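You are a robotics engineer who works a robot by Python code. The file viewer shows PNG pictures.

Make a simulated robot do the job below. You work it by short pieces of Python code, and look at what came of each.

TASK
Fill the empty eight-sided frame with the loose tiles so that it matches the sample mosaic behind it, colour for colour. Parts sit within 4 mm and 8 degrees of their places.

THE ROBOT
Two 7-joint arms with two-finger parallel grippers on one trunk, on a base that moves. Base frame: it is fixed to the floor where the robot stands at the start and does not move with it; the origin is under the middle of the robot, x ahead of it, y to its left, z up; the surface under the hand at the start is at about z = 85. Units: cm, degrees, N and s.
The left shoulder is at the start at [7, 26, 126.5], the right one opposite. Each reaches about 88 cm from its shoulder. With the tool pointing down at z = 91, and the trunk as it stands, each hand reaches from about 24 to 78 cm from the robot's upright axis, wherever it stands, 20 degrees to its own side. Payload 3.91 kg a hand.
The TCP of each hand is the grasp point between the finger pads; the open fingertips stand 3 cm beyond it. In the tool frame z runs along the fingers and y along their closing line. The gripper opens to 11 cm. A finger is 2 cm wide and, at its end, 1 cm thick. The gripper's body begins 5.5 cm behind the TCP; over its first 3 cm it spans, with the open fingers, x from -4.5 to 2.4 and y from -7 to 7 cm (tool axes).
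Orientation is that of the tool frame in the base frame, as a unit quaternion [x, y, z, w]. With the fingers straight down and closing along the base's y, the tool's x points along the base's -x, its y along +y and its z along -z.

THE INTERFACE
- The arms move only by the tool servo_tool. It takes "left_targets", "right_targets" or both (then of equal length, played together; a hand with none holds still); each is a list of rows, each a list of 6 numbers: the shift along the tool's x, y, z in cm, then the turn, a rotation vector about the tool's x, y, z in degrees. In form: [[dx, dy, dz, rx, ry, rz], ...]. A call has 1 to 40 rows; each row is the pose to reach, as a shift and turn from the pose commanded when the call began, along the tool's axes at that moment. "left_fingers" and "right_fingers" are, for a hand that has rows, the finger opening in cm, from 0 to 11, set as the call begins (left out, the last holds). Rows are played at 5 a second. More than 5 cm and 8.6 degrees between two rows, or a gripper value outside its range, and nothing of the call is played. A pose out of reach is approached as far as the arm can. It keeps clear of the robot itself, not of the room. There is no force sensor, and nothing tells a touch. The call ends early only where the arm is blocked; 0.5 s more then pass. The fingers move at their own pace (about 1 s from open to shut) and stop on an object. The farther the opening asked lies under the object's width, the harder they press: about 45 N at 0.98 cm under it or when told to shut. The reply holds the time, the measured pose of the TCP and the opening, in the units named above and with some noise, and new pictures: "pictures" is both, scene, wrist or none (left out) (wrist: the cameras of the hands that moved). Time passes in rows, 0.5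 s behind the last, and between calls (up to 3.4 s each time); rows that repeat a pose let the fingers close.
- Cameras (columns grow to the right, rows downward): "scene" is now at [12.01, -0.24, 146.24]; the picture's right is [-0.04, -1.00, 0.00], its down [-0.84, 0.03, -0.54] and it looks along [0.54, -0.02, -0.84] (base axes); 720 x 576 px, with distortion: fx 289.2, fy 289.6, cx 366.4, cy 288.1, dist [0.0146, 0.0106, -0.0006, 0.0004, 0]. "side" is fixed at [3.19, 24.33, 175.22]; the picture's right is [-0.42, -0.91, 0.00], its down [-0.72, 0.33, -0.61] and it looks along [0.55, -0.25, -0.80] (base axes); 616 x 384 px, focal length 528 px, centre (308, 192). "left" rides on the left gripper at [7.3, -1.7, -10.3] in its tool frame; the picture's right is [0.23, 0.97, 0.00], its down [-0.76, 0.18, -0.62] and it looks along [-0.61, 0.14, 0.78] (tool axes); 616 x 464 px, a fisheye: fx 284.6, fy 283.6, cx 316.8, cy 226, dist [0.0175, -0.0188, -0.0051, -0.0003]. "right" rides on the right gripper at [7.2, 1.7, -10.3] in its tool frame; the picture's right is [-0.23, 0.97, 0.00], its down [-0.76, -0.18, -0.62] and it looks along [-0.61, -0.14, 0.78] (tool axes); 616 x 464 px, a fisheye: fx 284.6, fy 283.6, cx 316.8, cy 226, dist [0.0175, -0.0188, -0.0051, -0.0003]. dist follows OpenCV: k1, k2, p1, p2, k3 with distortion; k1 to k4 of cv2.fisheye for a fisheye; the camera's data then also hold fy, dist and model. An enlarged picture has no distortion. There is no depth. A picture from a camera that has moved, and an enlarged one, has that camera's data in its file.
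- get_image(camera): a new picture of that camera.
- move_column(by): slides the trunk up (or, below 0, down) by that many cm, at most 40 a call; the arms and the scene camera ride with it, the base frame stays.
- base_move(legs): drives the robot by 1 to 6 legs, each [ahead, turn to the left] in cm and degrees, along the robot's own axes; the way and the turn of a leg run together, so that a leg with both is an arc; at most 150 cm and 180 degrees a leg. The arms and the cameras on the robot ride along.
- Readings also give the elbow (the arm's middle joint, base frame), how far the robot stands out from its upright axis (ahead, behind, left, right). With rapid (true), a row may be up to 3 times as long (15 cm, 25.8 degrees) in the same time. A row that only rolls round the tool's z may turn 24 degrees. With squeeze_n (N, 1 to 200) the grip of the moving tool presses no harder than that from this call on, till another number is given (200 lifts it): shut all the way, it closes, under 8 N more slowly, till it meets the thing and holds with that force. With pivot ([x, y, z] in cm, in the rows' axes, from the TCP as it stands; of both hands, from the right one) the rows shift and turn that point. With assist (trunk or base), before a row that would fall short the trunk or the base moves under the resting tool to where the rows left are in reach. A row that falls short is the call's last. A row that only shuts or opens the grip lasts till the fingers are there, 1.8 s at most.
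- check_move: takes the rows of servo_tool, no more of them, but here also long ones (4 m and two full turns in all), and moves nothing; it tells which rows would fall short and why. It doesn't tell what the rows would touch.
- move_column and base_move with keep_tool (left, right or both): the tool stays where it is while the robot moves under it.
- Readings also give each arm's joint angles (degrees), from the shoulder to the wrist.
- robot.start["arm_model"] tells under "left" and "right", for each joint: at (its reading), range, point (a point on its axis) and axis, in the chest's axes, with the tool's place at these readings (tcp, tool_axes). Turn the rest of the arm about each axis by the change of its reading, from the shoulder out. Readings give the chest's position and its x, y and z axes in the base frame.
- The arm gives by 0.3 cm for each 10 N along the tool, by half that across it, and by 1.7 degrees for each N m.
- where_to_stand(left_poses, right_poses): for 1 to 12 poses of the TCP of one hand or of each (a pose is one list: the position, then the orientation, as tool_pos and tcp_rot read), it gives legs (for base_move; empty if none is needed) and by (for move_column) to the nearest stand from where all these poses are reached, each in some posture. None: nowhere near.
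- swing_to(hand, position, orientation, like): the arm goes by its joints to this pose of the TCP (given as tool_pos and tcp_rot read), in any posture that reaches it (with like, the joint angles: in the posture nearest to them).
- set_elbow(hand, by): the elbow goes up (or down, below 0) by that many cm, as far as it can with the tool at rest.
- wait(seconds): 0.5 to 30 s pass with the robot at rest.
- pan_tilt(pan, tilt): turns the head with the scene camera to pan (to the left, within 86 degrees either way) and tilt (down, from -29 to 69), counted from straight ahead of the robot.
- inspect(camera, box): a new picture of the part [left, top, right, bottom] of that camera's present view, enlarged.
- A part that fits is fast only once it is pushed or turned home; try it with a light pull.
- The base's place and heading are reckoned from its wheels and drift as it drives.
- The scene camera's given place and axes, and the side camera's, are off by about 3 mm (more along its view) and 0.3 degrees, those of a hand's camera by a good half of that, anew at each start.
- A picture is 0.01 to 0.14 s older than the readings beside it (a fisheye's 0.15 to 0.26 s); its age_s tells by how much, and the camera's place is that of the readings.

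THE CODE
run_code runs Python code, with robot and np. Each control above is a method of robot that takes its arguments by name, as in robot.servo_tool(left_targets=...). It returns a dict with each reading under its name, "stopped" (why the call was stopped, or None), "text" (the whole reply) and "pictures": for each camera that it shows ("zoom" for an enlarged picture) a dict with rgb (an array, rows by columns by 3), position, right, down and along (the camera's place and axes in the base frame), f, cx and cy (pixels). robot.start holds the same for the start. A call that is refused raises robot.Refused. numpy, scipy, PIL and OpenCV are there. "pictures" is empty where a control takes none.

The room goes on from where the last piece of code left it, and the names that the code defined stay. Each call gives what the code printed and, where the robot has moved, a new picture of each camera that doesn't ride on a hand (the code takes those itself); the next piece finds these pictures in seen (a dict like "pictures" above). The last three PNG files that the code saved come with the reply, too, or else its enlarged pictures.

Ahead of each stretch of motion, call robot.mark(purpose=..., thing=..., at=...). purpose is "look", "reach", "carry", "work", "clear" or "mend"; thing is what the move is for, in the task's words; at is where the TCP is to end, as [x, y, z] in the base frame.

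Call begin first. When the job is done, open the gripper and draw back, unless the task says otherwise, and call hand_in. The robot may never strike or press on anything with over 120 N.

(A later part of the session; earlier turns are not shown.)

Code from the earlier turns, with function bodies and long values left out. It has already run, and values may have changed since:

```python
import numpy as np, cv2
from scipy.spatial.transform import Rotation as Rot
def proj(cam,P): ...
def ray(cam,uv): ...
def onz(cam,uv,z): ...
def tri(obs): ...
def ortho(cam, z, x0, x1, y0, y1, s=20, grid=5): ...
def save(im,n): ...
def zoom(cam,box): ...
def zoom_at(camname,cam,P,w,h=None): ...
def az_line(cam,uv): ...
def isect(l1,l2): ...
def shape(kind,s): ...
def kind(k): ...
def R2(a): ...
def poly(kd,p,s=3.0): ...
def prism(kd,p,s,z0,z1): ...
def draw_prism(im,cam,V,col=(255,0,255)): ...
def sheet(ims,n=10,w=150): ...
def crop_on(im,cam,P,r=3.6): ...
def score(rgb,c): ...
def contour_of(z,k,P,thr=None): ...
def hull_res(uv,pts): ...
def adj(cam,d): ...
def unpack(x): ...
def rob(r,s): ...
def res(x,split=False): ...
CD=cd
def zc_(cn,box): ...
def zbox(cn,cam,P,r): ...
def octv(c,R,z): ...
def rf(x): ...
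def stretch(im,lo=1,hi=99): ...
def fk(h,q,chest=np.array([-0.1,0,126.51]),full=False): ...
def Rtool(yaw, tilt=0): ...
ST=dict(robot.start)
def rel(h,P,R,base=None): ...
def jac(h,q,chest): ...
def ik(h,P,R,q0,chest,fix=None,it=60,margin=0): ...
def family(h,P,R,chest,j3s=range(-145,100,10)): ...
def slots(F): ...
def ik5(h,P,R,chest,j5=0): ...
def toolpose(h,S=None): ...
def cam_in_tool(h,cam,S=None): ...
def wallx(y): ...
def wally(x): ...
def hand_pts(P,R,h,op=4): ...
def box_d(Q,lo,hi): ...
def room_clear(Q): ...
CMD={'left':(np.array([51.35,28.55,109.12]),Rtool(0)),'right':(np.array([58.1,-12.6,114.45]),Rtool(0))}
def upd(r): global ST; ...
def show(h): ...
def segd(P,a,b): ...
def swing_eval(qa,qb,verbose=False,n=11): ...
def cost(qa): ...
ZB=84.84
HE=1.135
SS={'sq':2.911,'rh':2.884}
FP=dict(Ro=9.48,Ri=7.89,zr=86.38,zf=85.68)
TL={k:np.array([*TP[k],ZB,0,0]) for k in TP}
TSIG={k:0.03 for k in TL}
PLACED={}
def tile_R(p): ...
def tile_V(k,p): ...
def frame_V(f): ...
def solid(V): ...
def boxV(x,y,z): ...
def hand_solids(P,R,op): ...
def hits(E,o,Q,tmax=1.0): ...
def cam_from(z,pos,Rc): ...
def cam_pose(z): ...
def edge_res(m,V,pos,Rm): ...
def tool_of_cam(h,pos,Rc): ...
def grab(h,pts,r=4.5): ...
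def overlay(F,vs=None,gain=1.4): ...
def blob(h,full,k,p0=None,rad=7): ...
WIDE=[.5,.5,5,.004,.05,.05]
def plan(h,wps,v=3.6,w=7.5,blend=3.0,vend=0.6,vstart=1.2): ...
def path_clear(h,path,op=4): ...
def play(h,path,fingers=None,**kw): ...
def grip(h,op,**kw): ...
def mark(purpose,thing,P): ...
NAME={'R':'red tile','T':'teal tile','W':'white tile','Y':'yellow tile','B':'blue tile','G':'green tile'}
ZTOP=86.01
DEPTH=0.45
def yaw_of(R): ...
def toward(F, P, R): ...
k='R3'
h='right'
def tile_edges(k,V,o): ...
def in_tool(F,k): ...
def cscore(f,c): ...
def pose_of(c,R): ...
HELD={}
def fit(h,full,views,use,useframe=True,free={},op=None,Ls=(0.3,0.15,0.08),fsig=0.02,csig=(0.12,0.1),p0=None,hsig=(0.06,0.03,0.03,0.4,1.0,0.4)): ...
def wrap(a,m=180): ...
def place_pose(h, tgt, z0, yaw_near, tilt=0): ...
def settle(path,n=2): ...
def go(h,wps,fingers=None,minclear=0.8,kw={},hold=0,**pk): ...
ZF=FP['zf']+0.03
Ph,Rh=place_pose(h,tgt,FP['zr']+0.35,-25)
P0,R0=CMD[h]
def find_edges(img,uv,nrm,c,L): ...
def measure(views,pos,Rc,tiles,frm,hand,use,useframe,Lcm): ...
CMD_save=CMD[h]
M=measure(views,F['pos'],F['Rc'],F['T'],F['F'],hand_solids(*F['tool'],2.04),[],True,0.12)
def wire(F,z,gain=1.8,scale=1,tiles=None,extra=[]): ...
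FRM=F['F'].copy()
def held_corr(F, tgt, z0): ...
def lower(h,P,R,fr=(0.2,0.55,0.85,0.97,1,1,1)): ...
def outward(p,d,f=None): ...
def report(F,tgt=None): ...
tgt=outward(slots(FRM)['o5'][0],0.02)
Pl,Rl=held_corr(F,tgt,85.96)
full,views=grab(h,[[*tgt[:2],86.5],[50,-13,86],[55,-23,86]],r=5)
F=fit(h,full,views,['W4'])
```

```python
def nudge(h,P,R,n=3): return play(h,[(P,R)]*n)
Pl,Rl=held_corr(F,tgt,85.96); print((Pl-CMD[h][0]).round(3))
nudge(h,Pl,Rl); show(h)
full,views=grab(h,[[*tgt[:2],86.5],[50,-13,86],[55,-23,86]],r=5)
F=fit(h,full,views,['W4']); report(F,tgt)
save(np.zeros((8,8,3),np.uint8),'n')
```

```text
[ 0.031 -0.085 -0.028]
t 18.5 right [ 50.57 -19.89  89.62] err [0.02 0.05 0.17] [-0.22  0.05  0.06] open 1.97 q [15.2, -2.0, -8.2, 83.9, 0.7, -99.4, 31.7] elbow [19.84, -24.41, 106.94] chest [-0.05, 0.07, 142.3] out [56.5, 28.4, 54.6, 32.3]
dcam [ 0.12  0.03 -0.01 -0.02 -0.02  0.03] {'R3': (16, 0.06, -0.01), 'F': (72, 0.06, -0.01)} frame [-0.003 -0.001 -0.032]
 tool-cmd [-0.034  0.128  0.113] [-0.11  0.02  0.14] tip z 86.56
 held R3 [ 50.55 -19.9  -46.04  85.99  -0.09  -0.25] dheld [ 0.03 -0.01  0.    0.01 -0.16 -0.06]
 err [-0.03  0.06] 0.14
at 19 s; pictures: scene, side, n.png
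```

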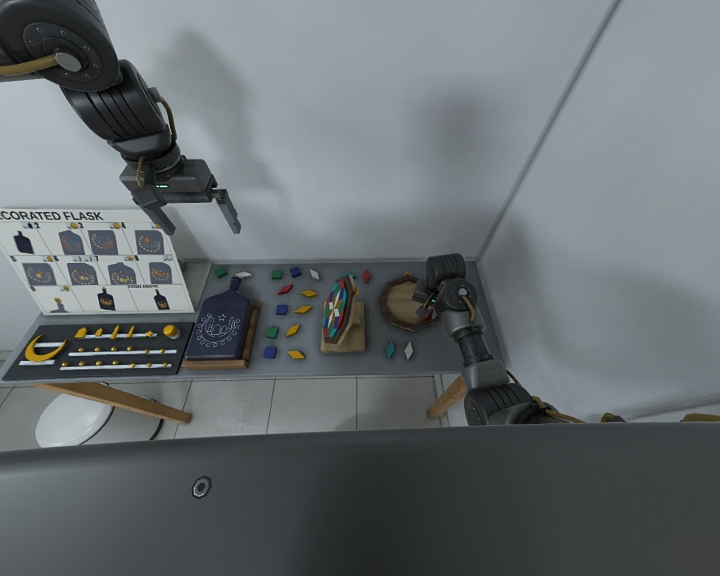

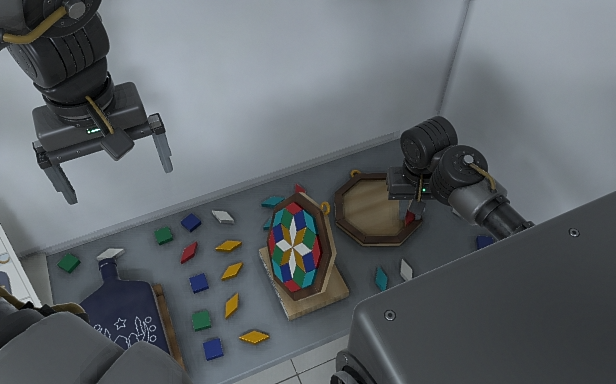

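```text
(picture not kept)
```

```python
LOG=[]
def log(F): LOG.append((F['h'],CMD[F['h']],F['tool'],np.array(ST[F['h']+'_joint angles'])))
tgt=outward(slots(FRM)['o5'][0],0.08)
Pl,Rl=held_corr(F,tgt,85.99); Pl[1]-=0.02; print((Pl-CMD[h][0]).round(3))
mark('work',NAME[k[0]],Pl)
nudge(h,Pl,Rl); show(h)
full,views=grab(h,[[*tgt[:2],86.5],[50,-13,86],[55,-23,86],[47,-31,85.5]],r=5)
F=fit(h,full,views,['W4'],fsig=0.05); report(F,tgt); log(F)
save(wire(F,views[0],scale=1.0),'ov')
```

```text
[-0.013 -0.121 -0.001]
t 19.2 right [ 50.56 -20.    89.62] err [0.03 0.06 0.17] [-0.11  0.02  0.2 ] open 1.97 q [15.1, -1.9, -8.0, 84.1, 0.6, -99.4, 31.5] elbow [19.81, -24.19, 106.32] chest [-0.01, 0.06, 142.29] out [56.5, 28.4, 54.6, 32.3]
dcam [ 0.06 -0.11 -0.13 -0.01  0.01  0.  ] {'W4': (56, 0.08, 0.08), 'R3': (16, 0.08, -0.0), 'F': (71, 0.07, -0.01)} frame [-0.025 -0.036 -0.053]
 tool-cmd [-0.049  0.08   0.118] [-0.06  0.05  0.23] tip z 86.57
 held R3 [ 50.52 -20.07 -46.05  86.    -0.06  -0.25] dheld [ 0.03 -0.01  0.    0.02 -0.21 -0.1 ]
 err [-0.014 -0.065] 0.13
at 19 s; pictures: scene, side, ov.png
```

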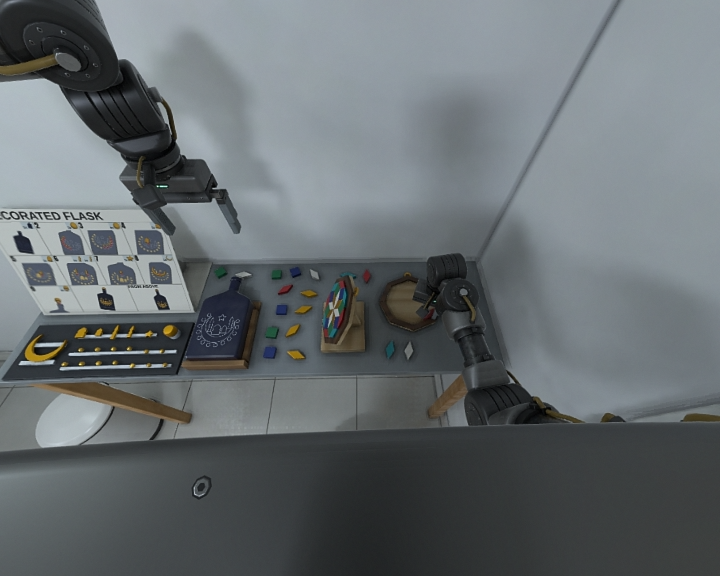

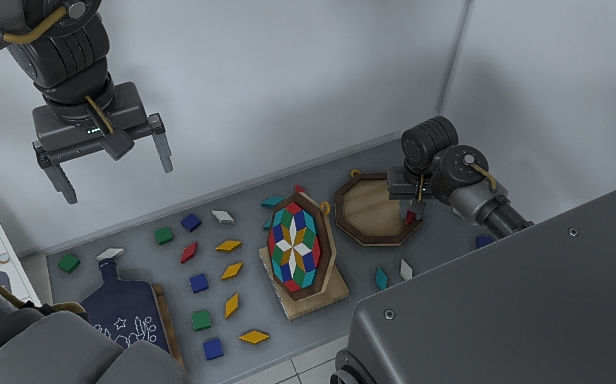

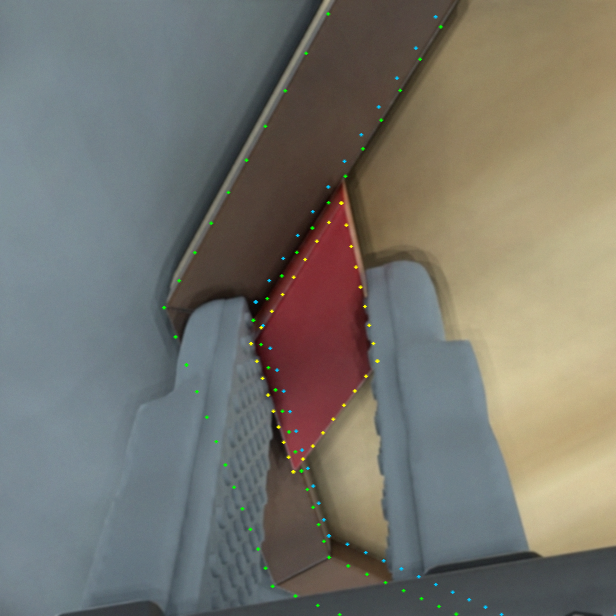

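```python
FRM=F['F'].copy()
def release(F,slot,extra=0.7):
    h=F['h']; k=HELD[h][0]; mark('clear',NAME[k[0]],CMD[h][0]); grip(h,{'sq':2.91,'rh':2.04}[kind(k)]+extra)
    p=F['T'][k]; TL[k]=np.array([p[0],p[1],p[2],ZF,0,0]); PLACED[slot]=k; del HELD[h]; return k
LAND=[.15,.15,2,.1,1.5,1.5]
release(F,'o5'); show(h)
full,views=grab(h,[[*tgt[:2],86.5],[50,-13,86],[55,-23,86]],r=5)
F=fit(h,full,views,['W4','R3'],free={'R3':LAND},fsig=0.02); report(F); print((F['T'][k]-TL[k]).round(2),F['sd'][k].round(2))
save(np.hstack([wire(F,views[0],scale=1.0),overlay(F,[0])]),'ov')
```

```text
t 20.0 right [ 50.56 -20.04  89.62] err [0.03 0.02 0.17] [-0.11  0.02  0.2 ] open 2.78 q [15.1, -1.9, -7.9, 84.1, 0.6, -99.4, 31.5] elbow [19.81, -24.19, 106.32] chest [-0.01, 0.07, 142.3] out [56.5, 28.4, 54.6, 32.3]
dcam [ 0.08 -0.05 -0.1  -0.06 -0.   -0.03] {'R3': (28, 0.06, 0.0), 'F': (74, 0.06, -0.01)} frame [-0.002  0.001  0.035]
 tool-cmd [-0.04   0.088  0.138] [-0.12  0.04  0.19] tip z 86.59
[-0.01  0.01  0.29 -0.01 -1.05 -0.8 ] [0.06 0.05 0.46 0.09 1.26 1.36]
at 20 s; pictures: scene, side, ov.png
```

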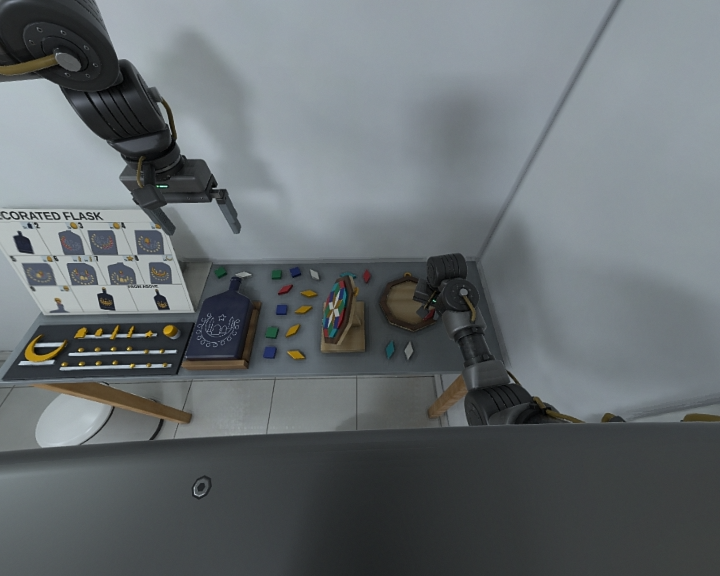

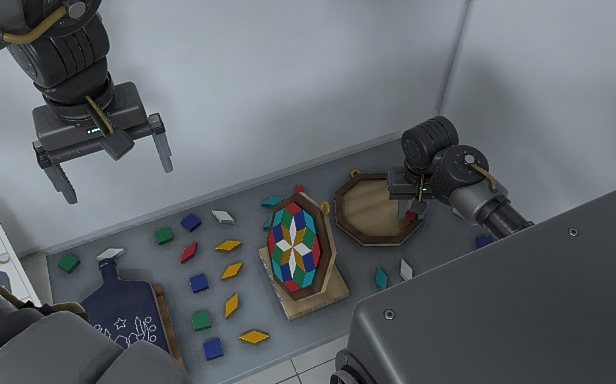

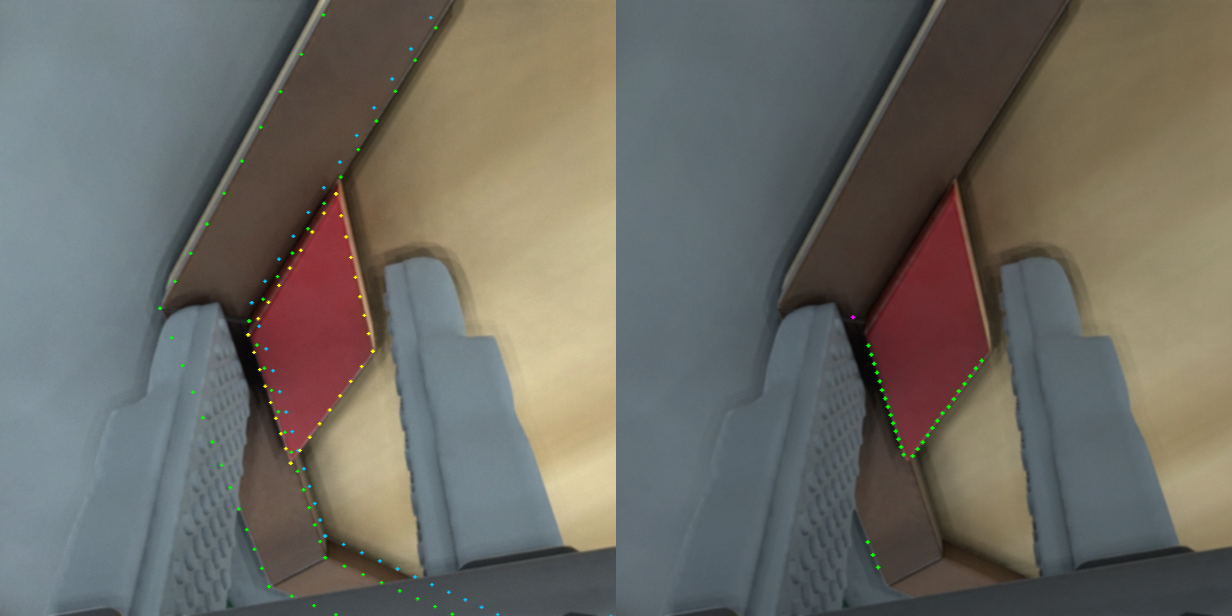

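```python
TL[k]=np.r_[F['T'][k][:3],ZF,0,0]; TSIG[k]=0.03
WID={'sq':2.91,'rh':2.04}
def near(P,r,skip=()):
    ks=[(np.hypot(*(TL[k][:2]-P[:2])),k) for k in TL if k not in skip]; return [k for d,k in sorted(ks) if d<r]
def look_tile(h,k,free=WIDE,Ls=(0.35,0.18,0.08),n=3):
    P=np.r_[TL[k][:2],85.6]; nb=[j for j in near(P,13,(k,)) if j not in PLACED.values()][:n]
    full,views=grab(h,[P]+[np.r_[TL[j][:2],85.5] for j in nb],r=4.2)
    return fit(h,full,views,[k]+nb,free={k:free},Ls=Ls,useframe=np.hypot(*(P[:2]-FRM[:2]))<20)
def approach(h,k,yaw,via=None,zc=92.6,extra=1.4,tilt=0,hov=1.7,v=3.4,minclear=0.8):
    R=Rtool(yaw,tilt); Pg=grasp_pos(k,R); P0,R0=CMD[h]; Ph=Pg+[0,0,hov]; mark('reach',NAME[k[0]],Pg)
    w=[(np.r_[P0[:2],zc],R0)]+(via or [])+[(np.r_[Pg[:2],zc],R),(Ph,R)]
    go(h,w,fingers=WID[kind(k)]+extra,v=v,blend=2.0,hold=2,vend=0.4,minclear=minclear); show(h)
    F=look_tile(h,k); report(F); print(' tile moved',(F['T'][k]-TL[k])[:3].round(2)); log(F); return F
def grasp_pos(k,R,depth=None):
    depth=depth or DEPTH; tip=np.r_[TL[k][:2],ZTOP-depth]; return tip-R.apply([0,0,3])+[0,0,abs(R.apply([1,0,0])[2])]
def good(F,k,n=20): return k in F['stat'] and F['stat'][k][0]>=n and F['stat'][k][1]<0.2
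def descend_grip(F,k,yaw,tilt=0,squeeze=10,dz=-0.05,depth=None,off=None):
    h=F['h']; assert good(F,k); TL[k]=np.r_[F['T'][k][:3],ZB,0,0]
    th=TL[k][2]; yaw=yaw+wrap(th-yaw,90) if kind(k)=='sq' else min([yaw+wrap(th+s-yaw) for s in(22.5,-22.5)],key=lambda a:abs(a-yaw))
    Rg=Rtool(yaw,tilt); Pg=grasp_pos(k,Rg,depth)+(0 if off is None else np.array(off)); Pc,Rc_=toward(F,Pg+[0,0,dz],Rg); mark('reach',NAME[k[0]],Pc)
    lower(h,Pc,Rc_,(0.3,0.7,0.95,1)); grip(h,0,squeeze_n=squeeze); show(h)
    F=look_tile(h,k,free=[.15,.15,2,.02,.3,.3],Ls=(0.2,0.1,0.08)); report(F); log(F)
    c,Rr=in_tool(F,k); HELD[h]=(k,c,Rr); print(' in hand',c.round(3),pose_of(c,Rtool(0,tilt)*Rr)[[2,4,5]].round(2),'depth %.2f'%(ZTOP-(F['tool'][0][2]-3))); return F
h='right'; k='T3'
F=approach(h,k,-38.7)
F=descend_grip(F,k,-38.7); save(overlay(F,[0]),'ov')
```

```text
t 22.2 right [40.53 -7.88 90.4 ] err [-0.02 -0.03  0.14] [-0.22  0.08  0.16] open 3.49 q [6.6, -1.7, -32.1, 96.8, 8.4, -103.6, 62.4] elbow [14.04, -23.02, 105.23] chest [0.07, 0.03, 142.36] out [56.6, 28.4, 54.6, 32.5]
dcam [ 0.04 -0.07 -0.03 -0.01 -0.    0.  ] {'T3': (42, 0.02, 0.01), 'W3': (7, 0.01, 0.01)} frame [0. 0. 0.]
 tool-cmd [-0.12   0.078 -0.029] [-0.14 -0.01  0.36] tip z 87.23
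 tile moved [ 0.01 -0.08 -0.17]
t 25.1 right [40.72 -7.95 88.54] err [0.04 0.06 0.  ] [-0.25  0.03 -0.06] open 2.0 q [6.3, -2.0, -31.2, 93.8, 8.7, -100.4, 61.9] elbow [13.79, -23.03, 105.33] chest [0.07, 0.03, 142.35] out [56.6, 28.4, 54.6, 32.4]
dcam [ 0.05 -0.02 -0.03 -0.   -0.    0.01] {'T3': (31, 0.01, 0.01), 'W3': (18, 0.02, 0.0)} frame [0. 0. 0.]
 tool-cmd [ 0.021  0.014 -0.046] [-0.06  0.01  0.14] tip z 85.49
 in hand [ 0.134 -0.035  3.084] [22.67 -0.05 -0.07] depth 0.52
at 25 s; pictures: scene, side, ov.png
```

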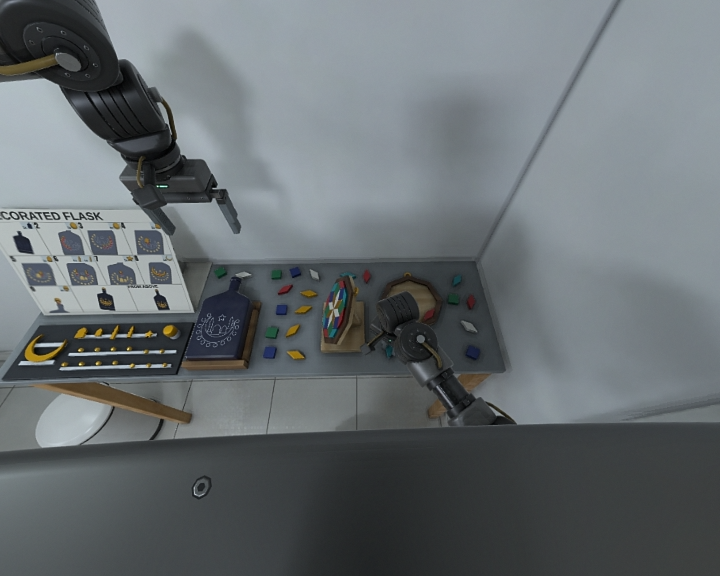

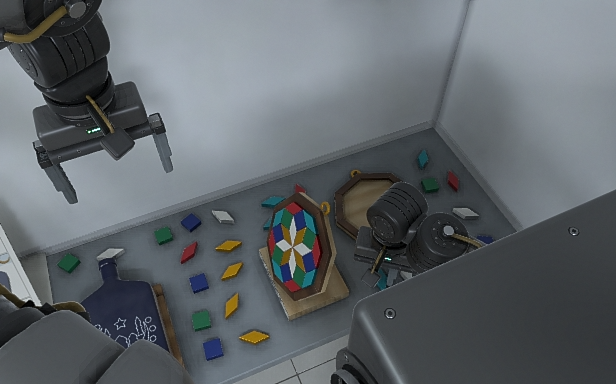

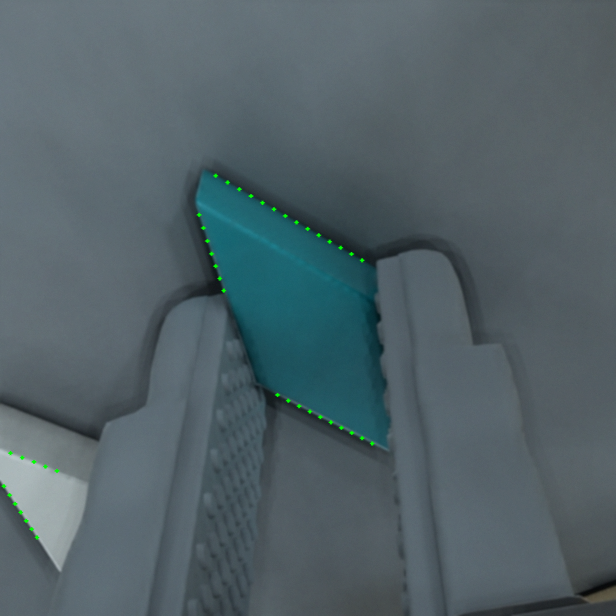

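```python
def pdist(A,B):
    best=-9
    for P,Q in((A,B),(B,A)):
        e=np.roll(P,-1,0)-P; n=np.c_[e[:,1],-e[:,0]]/np.linalg.norm(e,axis=1)[:,None]
        best=max(best,((Q[None]-P[:,None])*n[:,None]).sum(-1).min(1).max())
    return best
def tpoly(k,p): return poly(kind(k),p,SS[kind(k)])
def rimgap(A,f=None):
    f=FRM if f is None else f; a=np.radians(f[2]+22.5+45*np.arange(8)); return FP['Ri']*np.cos(np.pi/8)-((A-f[:2])@np.array([np.cos(a),np.sin(a)])).max(0)
def gaps(k,p,T=None,f=None,lim=0.45):
    T=T or TL; A=tpoly(k,p); g={s:pdist(A,tpoly(j,T[j])) for s,j in PLACED.items() if j!=k}
    for i,v in enumerate(rimgap(A,f)): g['rim%d'%i]=v
    return {s:round(float(v),2) for s,v in g.items() if v<lim}
def side_check():
    cam=adj(robot.get_image(camera='side')['pictures']['side'],CD['side']); z=zc_('side',zbox('side',cam,[*FRM[:2],86],10.5))
    return dict(pos=cam_pose(z)[0],Rc=cam_pose(z)[1],F=FRM,T=TL,use=list(PLACED.values())),z
def frame_views(h,tgt):
    P,R=CMD[h]; c=np.r_[tgt[:2],86.5]; ex=R.apply([1,0,0]); ey=R.apply([0,1,0]); cand=[c+ex*a+ey*b for a,b in[(6.5,0),(1,7),(1,-7),(7,7),(7,-7),(-4,0)]]
    return [c]+[p for p in cand if np.hypot(*(p[:2]-FRM[:2]))<11.5]
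def look_frame(h,tgt,fsig=0.05,free={},Ls=(0.25,0.12,0.07)):
    global FRM
    full,views=grab(h,frame_views(h,tgt),r=4.8)
    use=[j for j in near(np.array(tgt),12) if j in PLACED.values()]
    F=fit(h,full,views,use,fsig=0.003,free=free,Ls=Ls,csig=(0.15,0.1)); log(F); return F
def zrel(h,over):
    # bottom height of the held tile when the fingertips are just over height `over`
    k,c,Rr=HELD[h]; tipup=3-c[2]; return max(over+0.12-(HE/2-tipup),ZF+0.03)
def carry(h,tgt,z0,yaw,u,back=0.25,zc=92.6,via=None,tilt=0,v=3.4,lead=0.9,minclear=0.8):
    k=HELD[h][0]; Pt,Rt=place_pose(h,tgt,z0,yaw,tilt); d=np.r_[-np.array(u),1.0]; P0,R0=CMD[h]; mark('carry',NAME[k[0]],Pt)
    Pe=Pt+d*back; Pm=Pt+d*(back+lead)
    path=plan(h,[(np.r_[P0[:2],zc],R0)]+(via or [])+[(np.r_[Pm[:2],zc],Rt),(Pm,Rt)],v=v,blend=1.8,vend=0.9)
    path+=[(Pm+(Pe-Pm)*f,Rt) for f in(0.55,0.88,1,1,1)]
    c=path_clear(h,path,3); assert min(c.values())>=minclear,c
    if len(path)<=40:
        ck=robot.check_move(**{h+'_targets':[[float(v) for v in rel(h,p,R,CMD[h])] for p,R in path]}); assert 'every row is in reach' in ck['text'],ck['text']
    play(h,path); show(h); F=look_frame(h,tgt); report(F,tgt); print(' gaps',gaps(k,F['T'][k],F['T'])); return F
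def seat(F,tgt,z0,gain=1.0,fr=(0.6,1,1,1),add=(0,0,0)):
    h=F['h']; k=HELD[h][0]; P,R=held_corr(F,tgt,z0); P0,R0=CMD[h]; P=P0+(P-P0)*gain+add; print('step',(P-P0).round(3),round(yaw_of(R)-yaw_of(R0),2)); mark('carry',NAME[k[0]],P)
    play(h,[(P0+(P-P0)*f,R) for f in fr]); F=look_frame(h,tgt); report(F,tgt); print(' gaps',gaps(k,F['T'][k],F['T'])); return F
def radial(slot): v=slots(FRM)[slot][0][:2]-FRM[:2]; return v/np.linalg.norm(v)
Fs,zs_=side_check(); save(wire(Fs,zs_,gain=1.3,scale=1.5),'side')
slot='o6'; tgt=outward(slots(FRM)[slot][0],0.09); z0=zrel(h,86.41); print(z0,gaps(k,tgt))
F=carry(h,tgt,z0,-23.6,radial(slot),back=0.3)
save(np.hstack([wire(F,F['views'][0]),overlay(F,[1,2])]),'ov')
```

```text
85.87823164821786 {'o5': 0.18, 'rim5': 0.01, 'rim6': 0.01}
t 28.2 right [ 55.37 -21.72  89.83] err [-0.02  0.13  0.  ] [ 0.18  0.31 -0.11] open 1.99 q [22.8, -2.0, -4.4, 73.1, 0.2, -96.2, 28.6] elbow [24.55, -24.58, 108.81] chest [0.07, 0.03, 142.36] out [60.2, 28.4, 54.6, 32.3]
dcam [ 0.18 -0.05 -0.15  0.02 -0.07 -0.15] {'R3': (42, 0.09, 0.09), 'T3': (32, 0.02, 0.02), 'F': (99, 0.06, 0.0)} frame [-0.     0.     0.004]
 tool-cmd [ 0.039  0.049 -0.019] [ 0.16  0.16 -0.25] tip z 86.81
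 held T3 [ 55.29 -21.77  -1.55  86.16   0.08   0.  ] dheld [-0.    0.   -0.01 -0.04 -0.11  0.06]
 err [0.038 0.36 ] -0.32
 gaps {'o5': 0.32, 'rim5': 0.36, 'rim6': 0.32}
at 28 s; pictures: scene, side, side.png, ov.png
```

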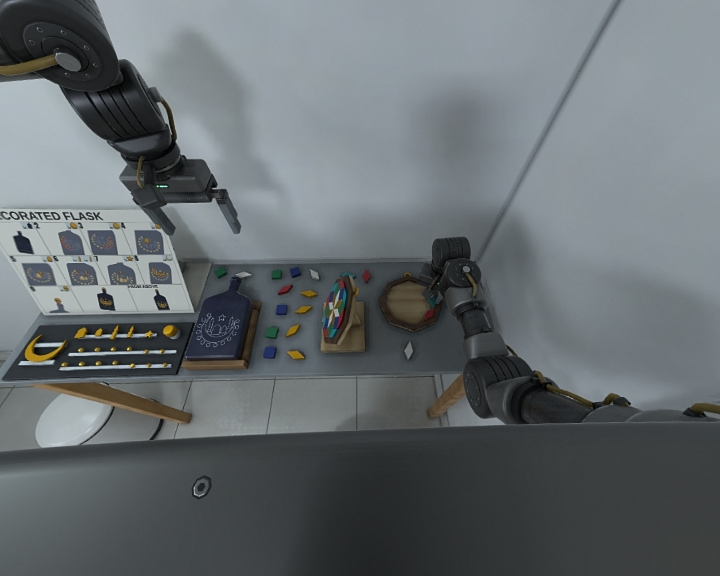

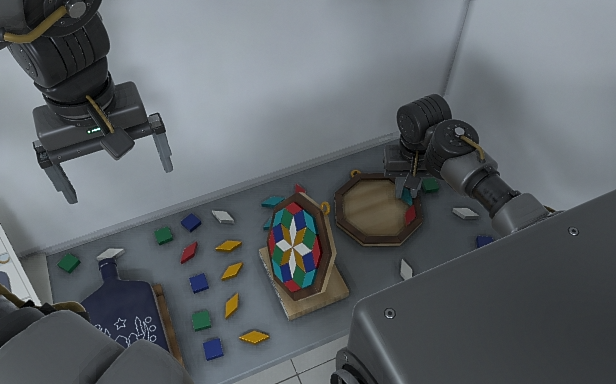

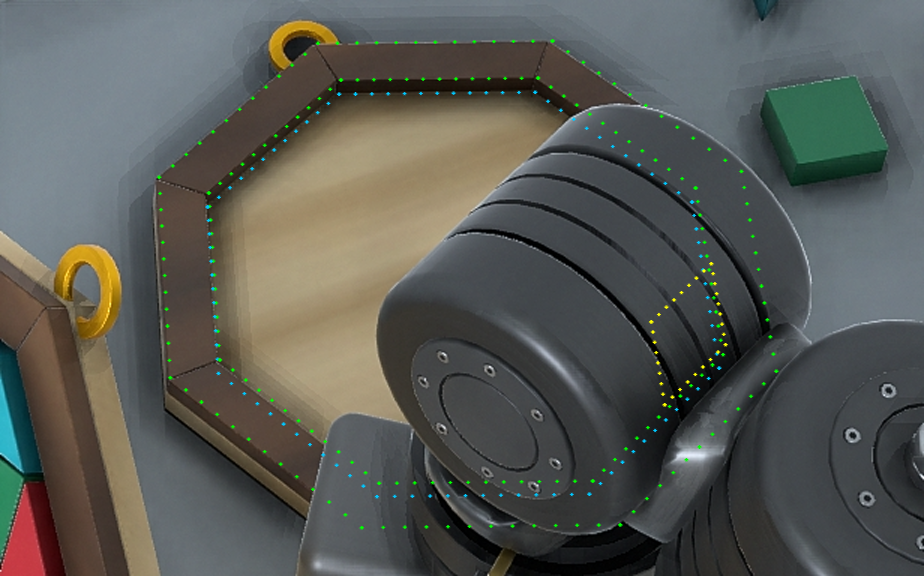

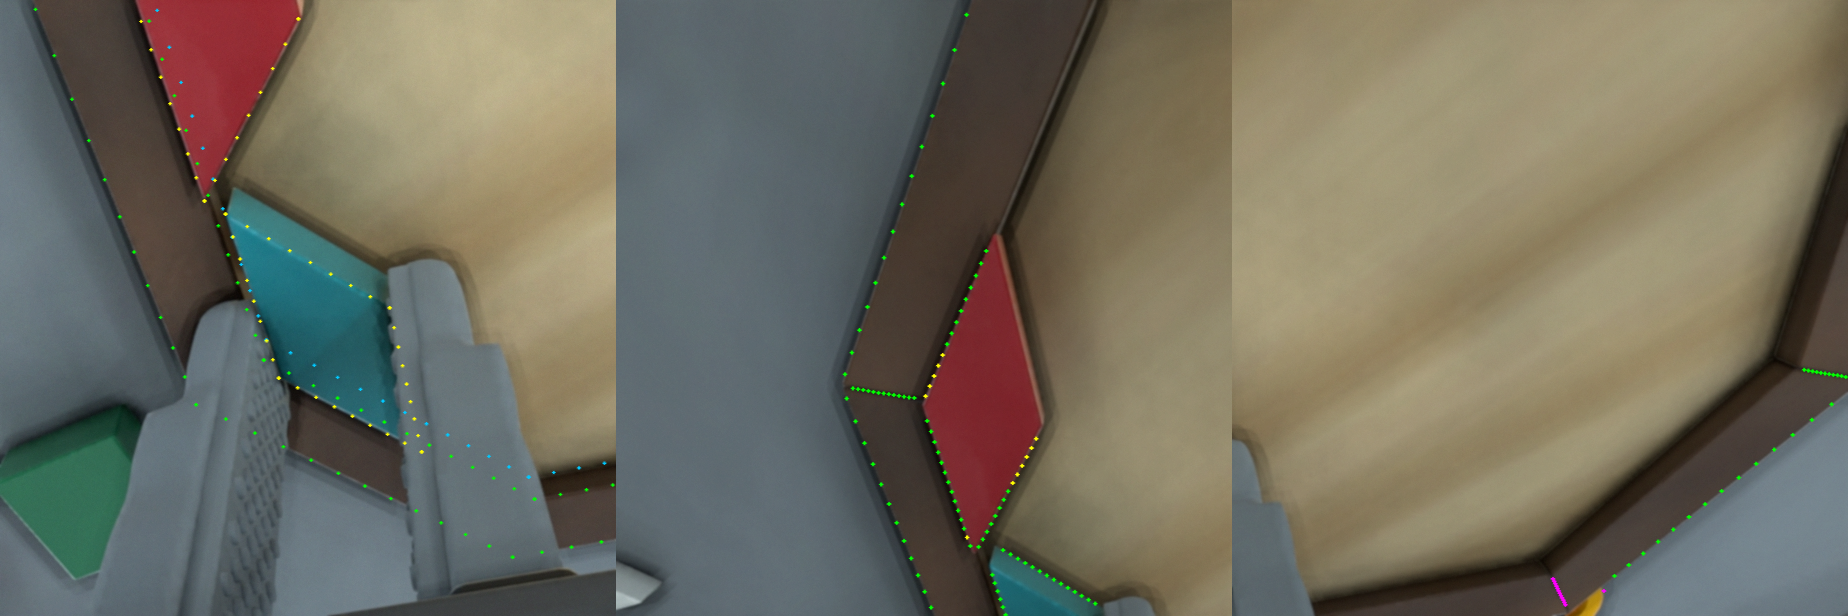

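```python
TL['R3']=np.r_[F['T']['R3'][:3],ZF,0,0]
F=seat(F,tgt,z0); show(h); save(wire(F,F['views'][0]),'ov')
```

```text
step [-0.038 -0.359 -0.287] 0.32
dcam [ 0.08 -0.04  0.14  0.03 -0.06 -0.09] {'R3': (42, 0.08, 0.06), 'T3': (32, 0.02, 0.02), 'F': (110, 0.06, -0.01)} frame [-0.     0.     0.003]
 tool-cmd [0.065 0.068 0.052] [ 0.32  0.15 -0.03] tip z 86.60
 held T3 [ 55.27 -22.1   -1.02  85.95   0.25  -0.03] dheld [ 0.   -0.   -0.01 -0.05 -0.12  0.08]
 err [0.02  0.024] 0.21
 gaps {'o5': 0.17, 'rim5': 0.03, 'rim6': 0.03}
t 29.1 right [ 55.6  -22.23  89.49] err [ 0.25 -0.02 -0.05] [0.27 0.18 0.05] open 1.99 q [22.8, -1.9, -3.8, 72.7, -0.1, -95.7, 27.9] elbow [24.39, -24.92, 108.56] chest [0.04, 0.08, 142.36] out [60.2, 28.4, 54.6, 32.3]
at 29 s; pictures: scene, side, ov.png
```

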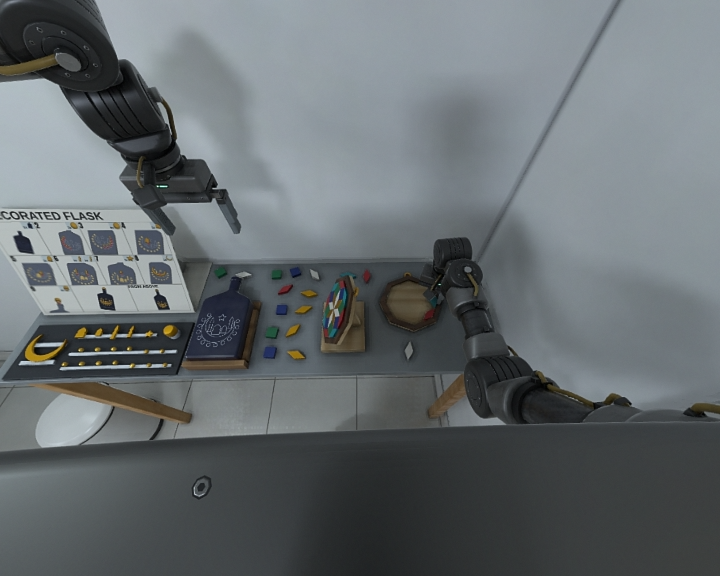

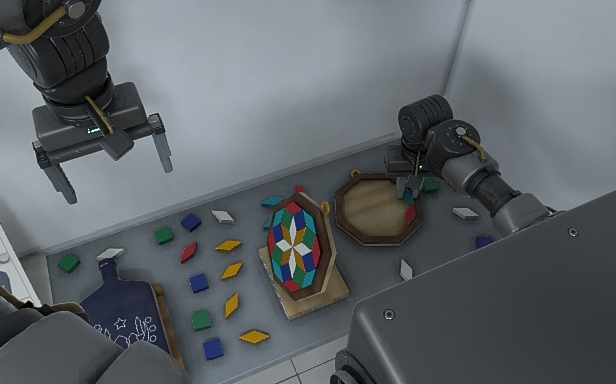

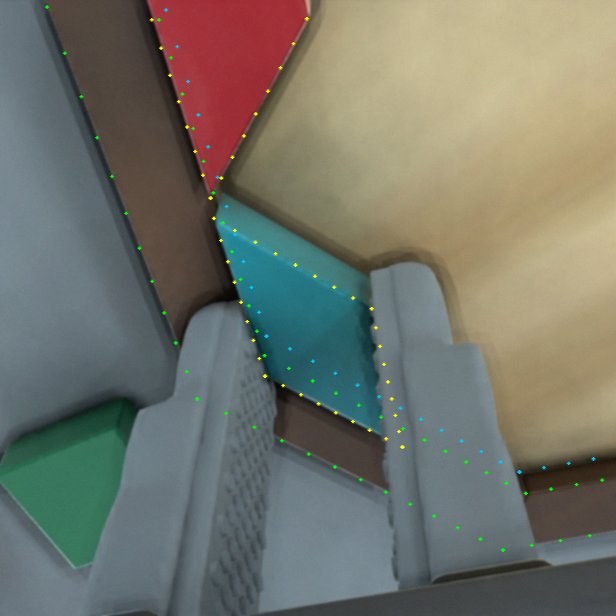

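```python
release(F,slot)
k='R4'; print(room_clear(hand_pts(grasp_pos(k,Rtool(7.5)),Rtool(7.5),h,3.4)))
F=approach(h,k,7.5,v=2.5); save(overlay(F,[0]),'ov')
```

```text
{'back': 12.9, 'right': 1.1, 'sample': 27.6, 'flask': 57.8, 'card': 76.8}
t 31.8 right [ 55.12 -33.68  90.1 ] err [ 0.16 -0.01 -0.16] [ 0.24 -0.1  -0.05] open 3.48 q [22.8, 3.3, 12.9, 73.4, -16.4, -96.6, -4.3] elbow [24.37, -28.94, 108.72] chest [0.09, 0.03, 142.36] out [59.6, 28.4, 54.6, 39.6]
dcam [ 0.07 -0.   -0.06  0.   -0.08 -0.05] {'R4': (28, 0.01, 0.01), 'G4': (40, 0.03, -0.0), 'T4': (5, 0.07, 0.04), 'W4': (56, 0.12, 0.12), 'F': (4, 0.01, 0.0)} frame [ 0.001 -0.     0.003]
 tool-cmd [ 0.005 -0.005 -0.145] [ 0.21 -0.14 -0.03] tip z 87.12
 tile moved [ 0.01  0.04 -0.25]
at 32 s; pictures: scene, side, ov.png
```

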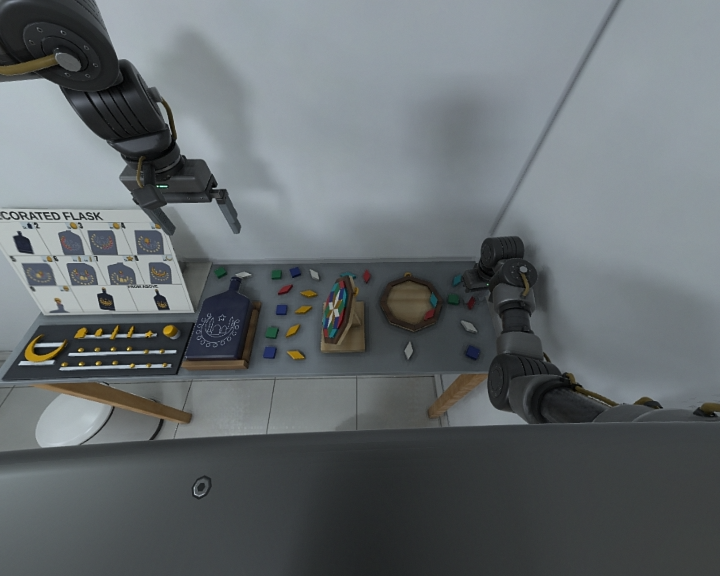

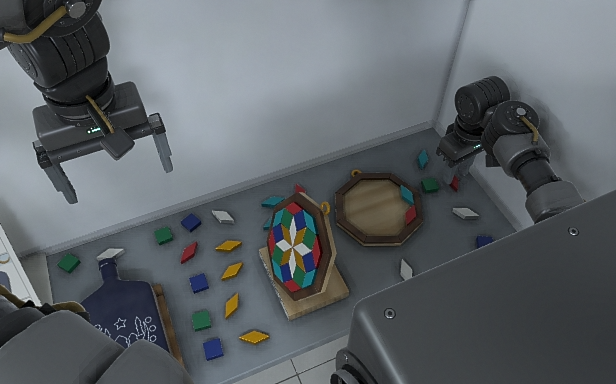

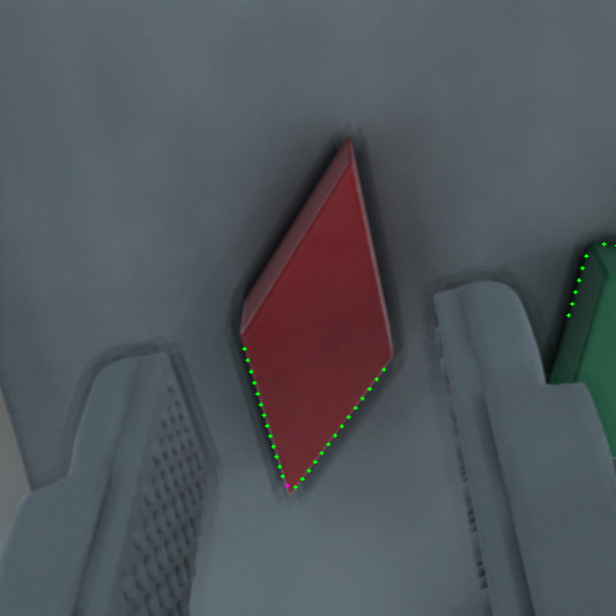

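```python
def tile_edges(k,V,o):
    E=[]
    for i in range(4):
        j=(i+1)%4; nn=np.cross(V[4+i]-V[i],V[j]-V[i]); d=o-(V[i]+V[j])/2; cs=nn@d/np.linalg.norm(nn)/np.linalg.norm(d)
        if k[0]=='W' or cs<0.02: E.append((i,j))
        elif cs>0.13: E.append((4+i,4+j))
    return E
def forecast(h,path,q=None):
    q=np.array(ST[h+'_joint angles']) if q is None else q; ch=np.array(ST['chest position']); out=[]
    for p,R in path:
        q,e,pts=ik(h,p,R,q,ch); out.append((q,e,pts))
    return out
F=descend_grip(F,k,7.5,dz=0.0); save(overlay(F,[0]),'ov')
slot='o7'; tgt=outward(slots(FRM)[slot][0],0.09); z0=zrel(h,86.41)
Pt,Rt=place_pose(h,tgt,z0,66); P0,R0=CMD[h]
for q,e,pts in forecast(h,plan(h,[(np.r_[P0[:2],92.6],R0),(np.r_[Pt[:2],92.6],Rt),(Pt,Rt)]))[::2]: print(q.round(),round(e,2),pts[3].round(),pts[4].round())
```

```text
t 34.4 right [ 54.9  -33.65  88.74] err [-0.07 -0.02  0.04] [-0.25 -0.05  0.1 ] open 2.0 q [22.7, 4.0, 11.2, 70.9, -15.9, -94.1, -3.4] elbow [24.4, -29.28, 108.83] chest [0.08, 0.02, 142.35] out [59.6, 28.4, 54.6, 39.4]
dcam [ 0.05  0.02 -0.24  0.   -0.04 -0.06] {'R4': (30, 0.03, -0.0), 'G4': (52, 0.04, 0.02), 'W4': (56, 0.1, 0.1), 'F': (4, 0.01, -0.01)} frame [-0.003  0.    -0.016]
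 tool-cmd [-0.034  0.071 -0.038] [-0.16 -0.02  0.16] tip z 85.67
 in hand [-0.018 -0.001  3.261] [-22.9    0.38  -0.16] depth 0.34
[ 23.   3.  12.  74. -16. -97.  -4.] 0.0 [ 24. -29. 109.] [ 47. -34. 108.]
[  24.    1.   12.   76.  -21. -101.   -9.] 0.0 [ 25. -28. 109.] [ 48. -32. 110.]
[  27.    0.    9.   72.  -26. -100.  -16.] 0.0 [ 27. -27. 110.] [ 50. -30. 110.]
[ 29.  -1.   6.  68. -30. -98. -22.] 0.0 [ 28. -26. 111.] [ 51. -28. 111.]
[ 32.  -2.   3.  63. -34. -96. -28.] 0.0 [ 30. -25. 112.] [ 53. -26. 111.]
[ 34.  -1.  -1.  56. -35. -90. -30.] 0.0 [ 31. -25. 113.] [ 54. -25. 109.]
at 34 s; pictures: scene, side, ov.png
```

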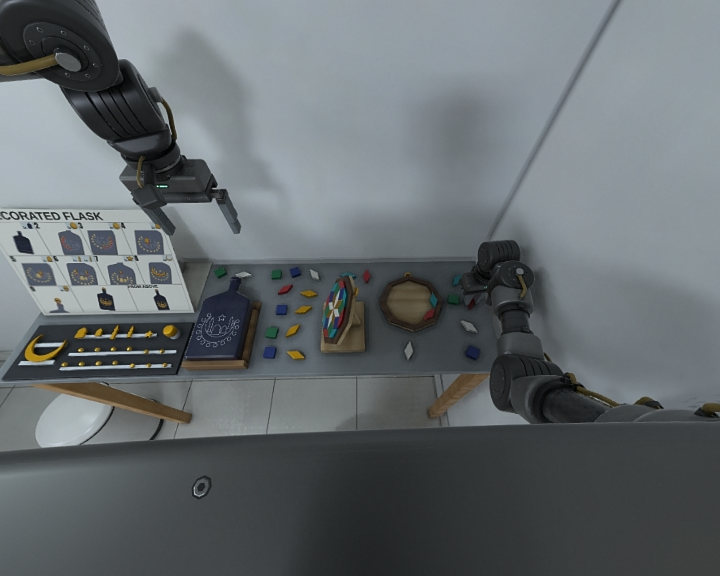

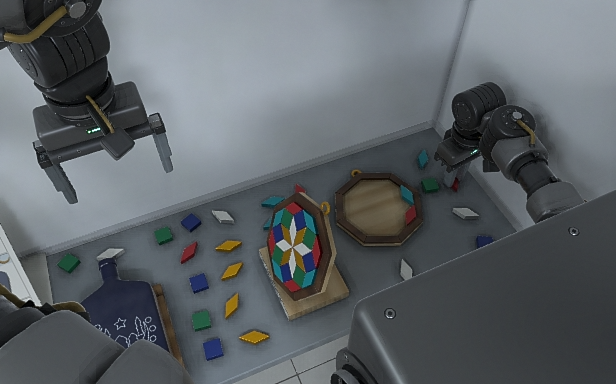

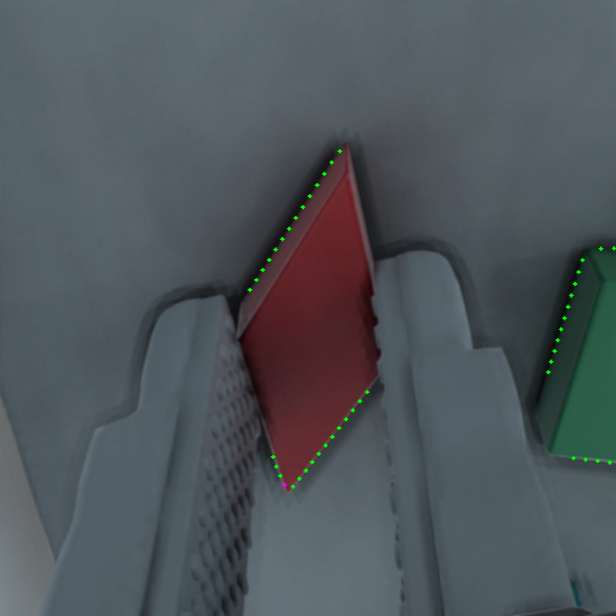

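```python
HCAL={'right':(-0.035,0.15),'left':(0.0,0.0)}
def snap(h,tilt=0):
    k,c,Rr=HELD[h]; p=pose_of(c,Rtool(0,tilt)*Rr); th=p[2]
    th0=th-wrap(th,90) if kind(k)=='sq' else min([th-wrap(th-s) for s in(22.5,-22.5)],key=lambda a:abs(a-th))
    c=c.copy(); c[1]=HCAL[h][0]; HELD[h]=(k,c,Rtool(0,tilt).inv()*Rot.from_euler('z',th0+HCAL[h][1],degrees=True))
snap(h)
F=carry(h,tgt,z0,66,radial(slot),back=0.3,v=2.8)
save(np.hstack([wire(F,F['views'][0]),overlay(F,[1,2])]),'ov')
```

```text
t 37.9 right [ 59.68 -20.13  89.81] err [-0.16 -0.1  -0.06] [ 0.35  0.09 -0.3 ] open 2.0 q [33.1, -0.8, -1.6, 56.2, -33.6, -89.2, -30.5] elbow [30.24, -25.23, 112.45] chest [0.08, 0.03, 142.36] out [65.8, 28.4, 54.6, 32.3]
dcam [-0.02  0.01 -0.08  0.01 -0.06 -0.05] {'T3': (28, 0.02, 0.01), 'R3': (28, 0.06, 0.05), 'R4': (29, 0.03, -0.02), 'F': (99, 0.05, -0.01)} frame [ 0.    -0.001  0.003]
 tool-cmd [-0.116 -0.086 -0.009] [ 0.19  0.14 -0.25] tip z 86.86
 held R4 [ 59.75 -20.07  43.3   86.03   0.26   0.21] dheld [-0.03  0.01  0.01 -0.09 -0.03  0.22]
 err [-0.329  0.171] -0.47
 gaps {'o6': 0.13, 'rim6': 0.29, 'rim7': 0.36}
at 38 s; pictures: scene, side, ov.png
```

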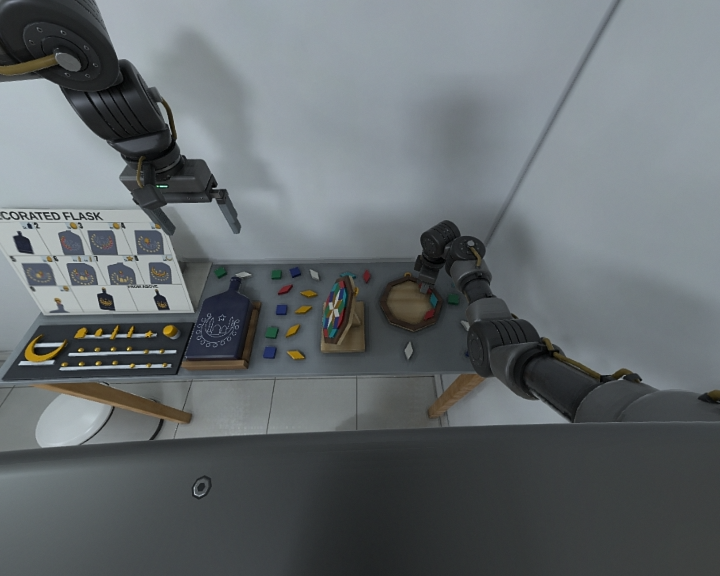

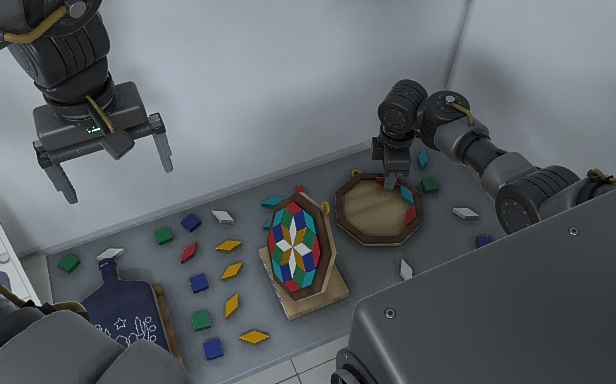

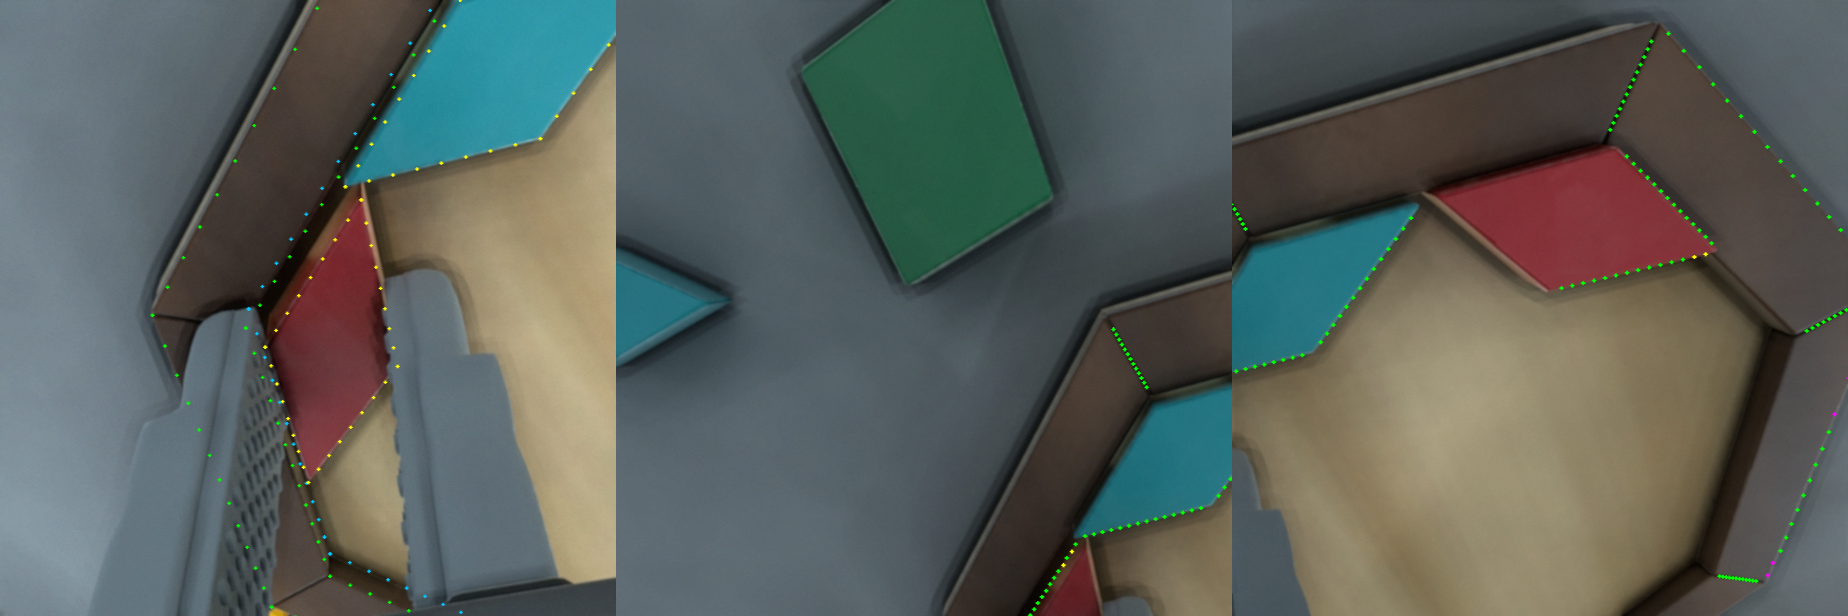

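```python
def absorb(F):
    for j in F['use']:
        if j in PLACED.values() and good(F,j,14): TL[j]=np.r_[F['T'][j][:3],ZF,0,0]
absorb(F); print({s:gaps(j,TL[j]) for s,j in PLACED.items()})
F=seat(F,tgt,z0+0.02); save(wire(F,F['views'][0]),'ov')
```

```text
{'o5': {'o6': 0.24, 'rim4': -0.0, 'rim5': 0.01}, 'o6': {'o5': 0.24, 'rim5': 0.07, 'rim6': 0.06}}
step [ 0.329 -0.171 -0.266] 0.47
dcam [-0.05 -0.04 -0.14 -0.07 -0.06  0.03] {'T3': (28, 0.01, -0.0), 'R3': (28, 0.02, 0.01), 'R4': (16, 0.06, 0.02), 'F': (89, 0.05, -0.01)} frame [ 0. -0.  0.]
 tool-cmd [-0.033  0.05   0.082] [ 0.17  0.16 -0.22] tip z 86.69
 held R4 [ 60.17 -20.13  44.13  85.86   0.35   0.05] dheld [-0.01  0.   -0.    0.03 -0.2  -0.12]
 err [0.084 0.116] 0.36
 gaps {'o6': 0.23, 'rim6': 0.08, 'rim7': -0.02}
at 39 s; pictures: scene, side, ov.png
```

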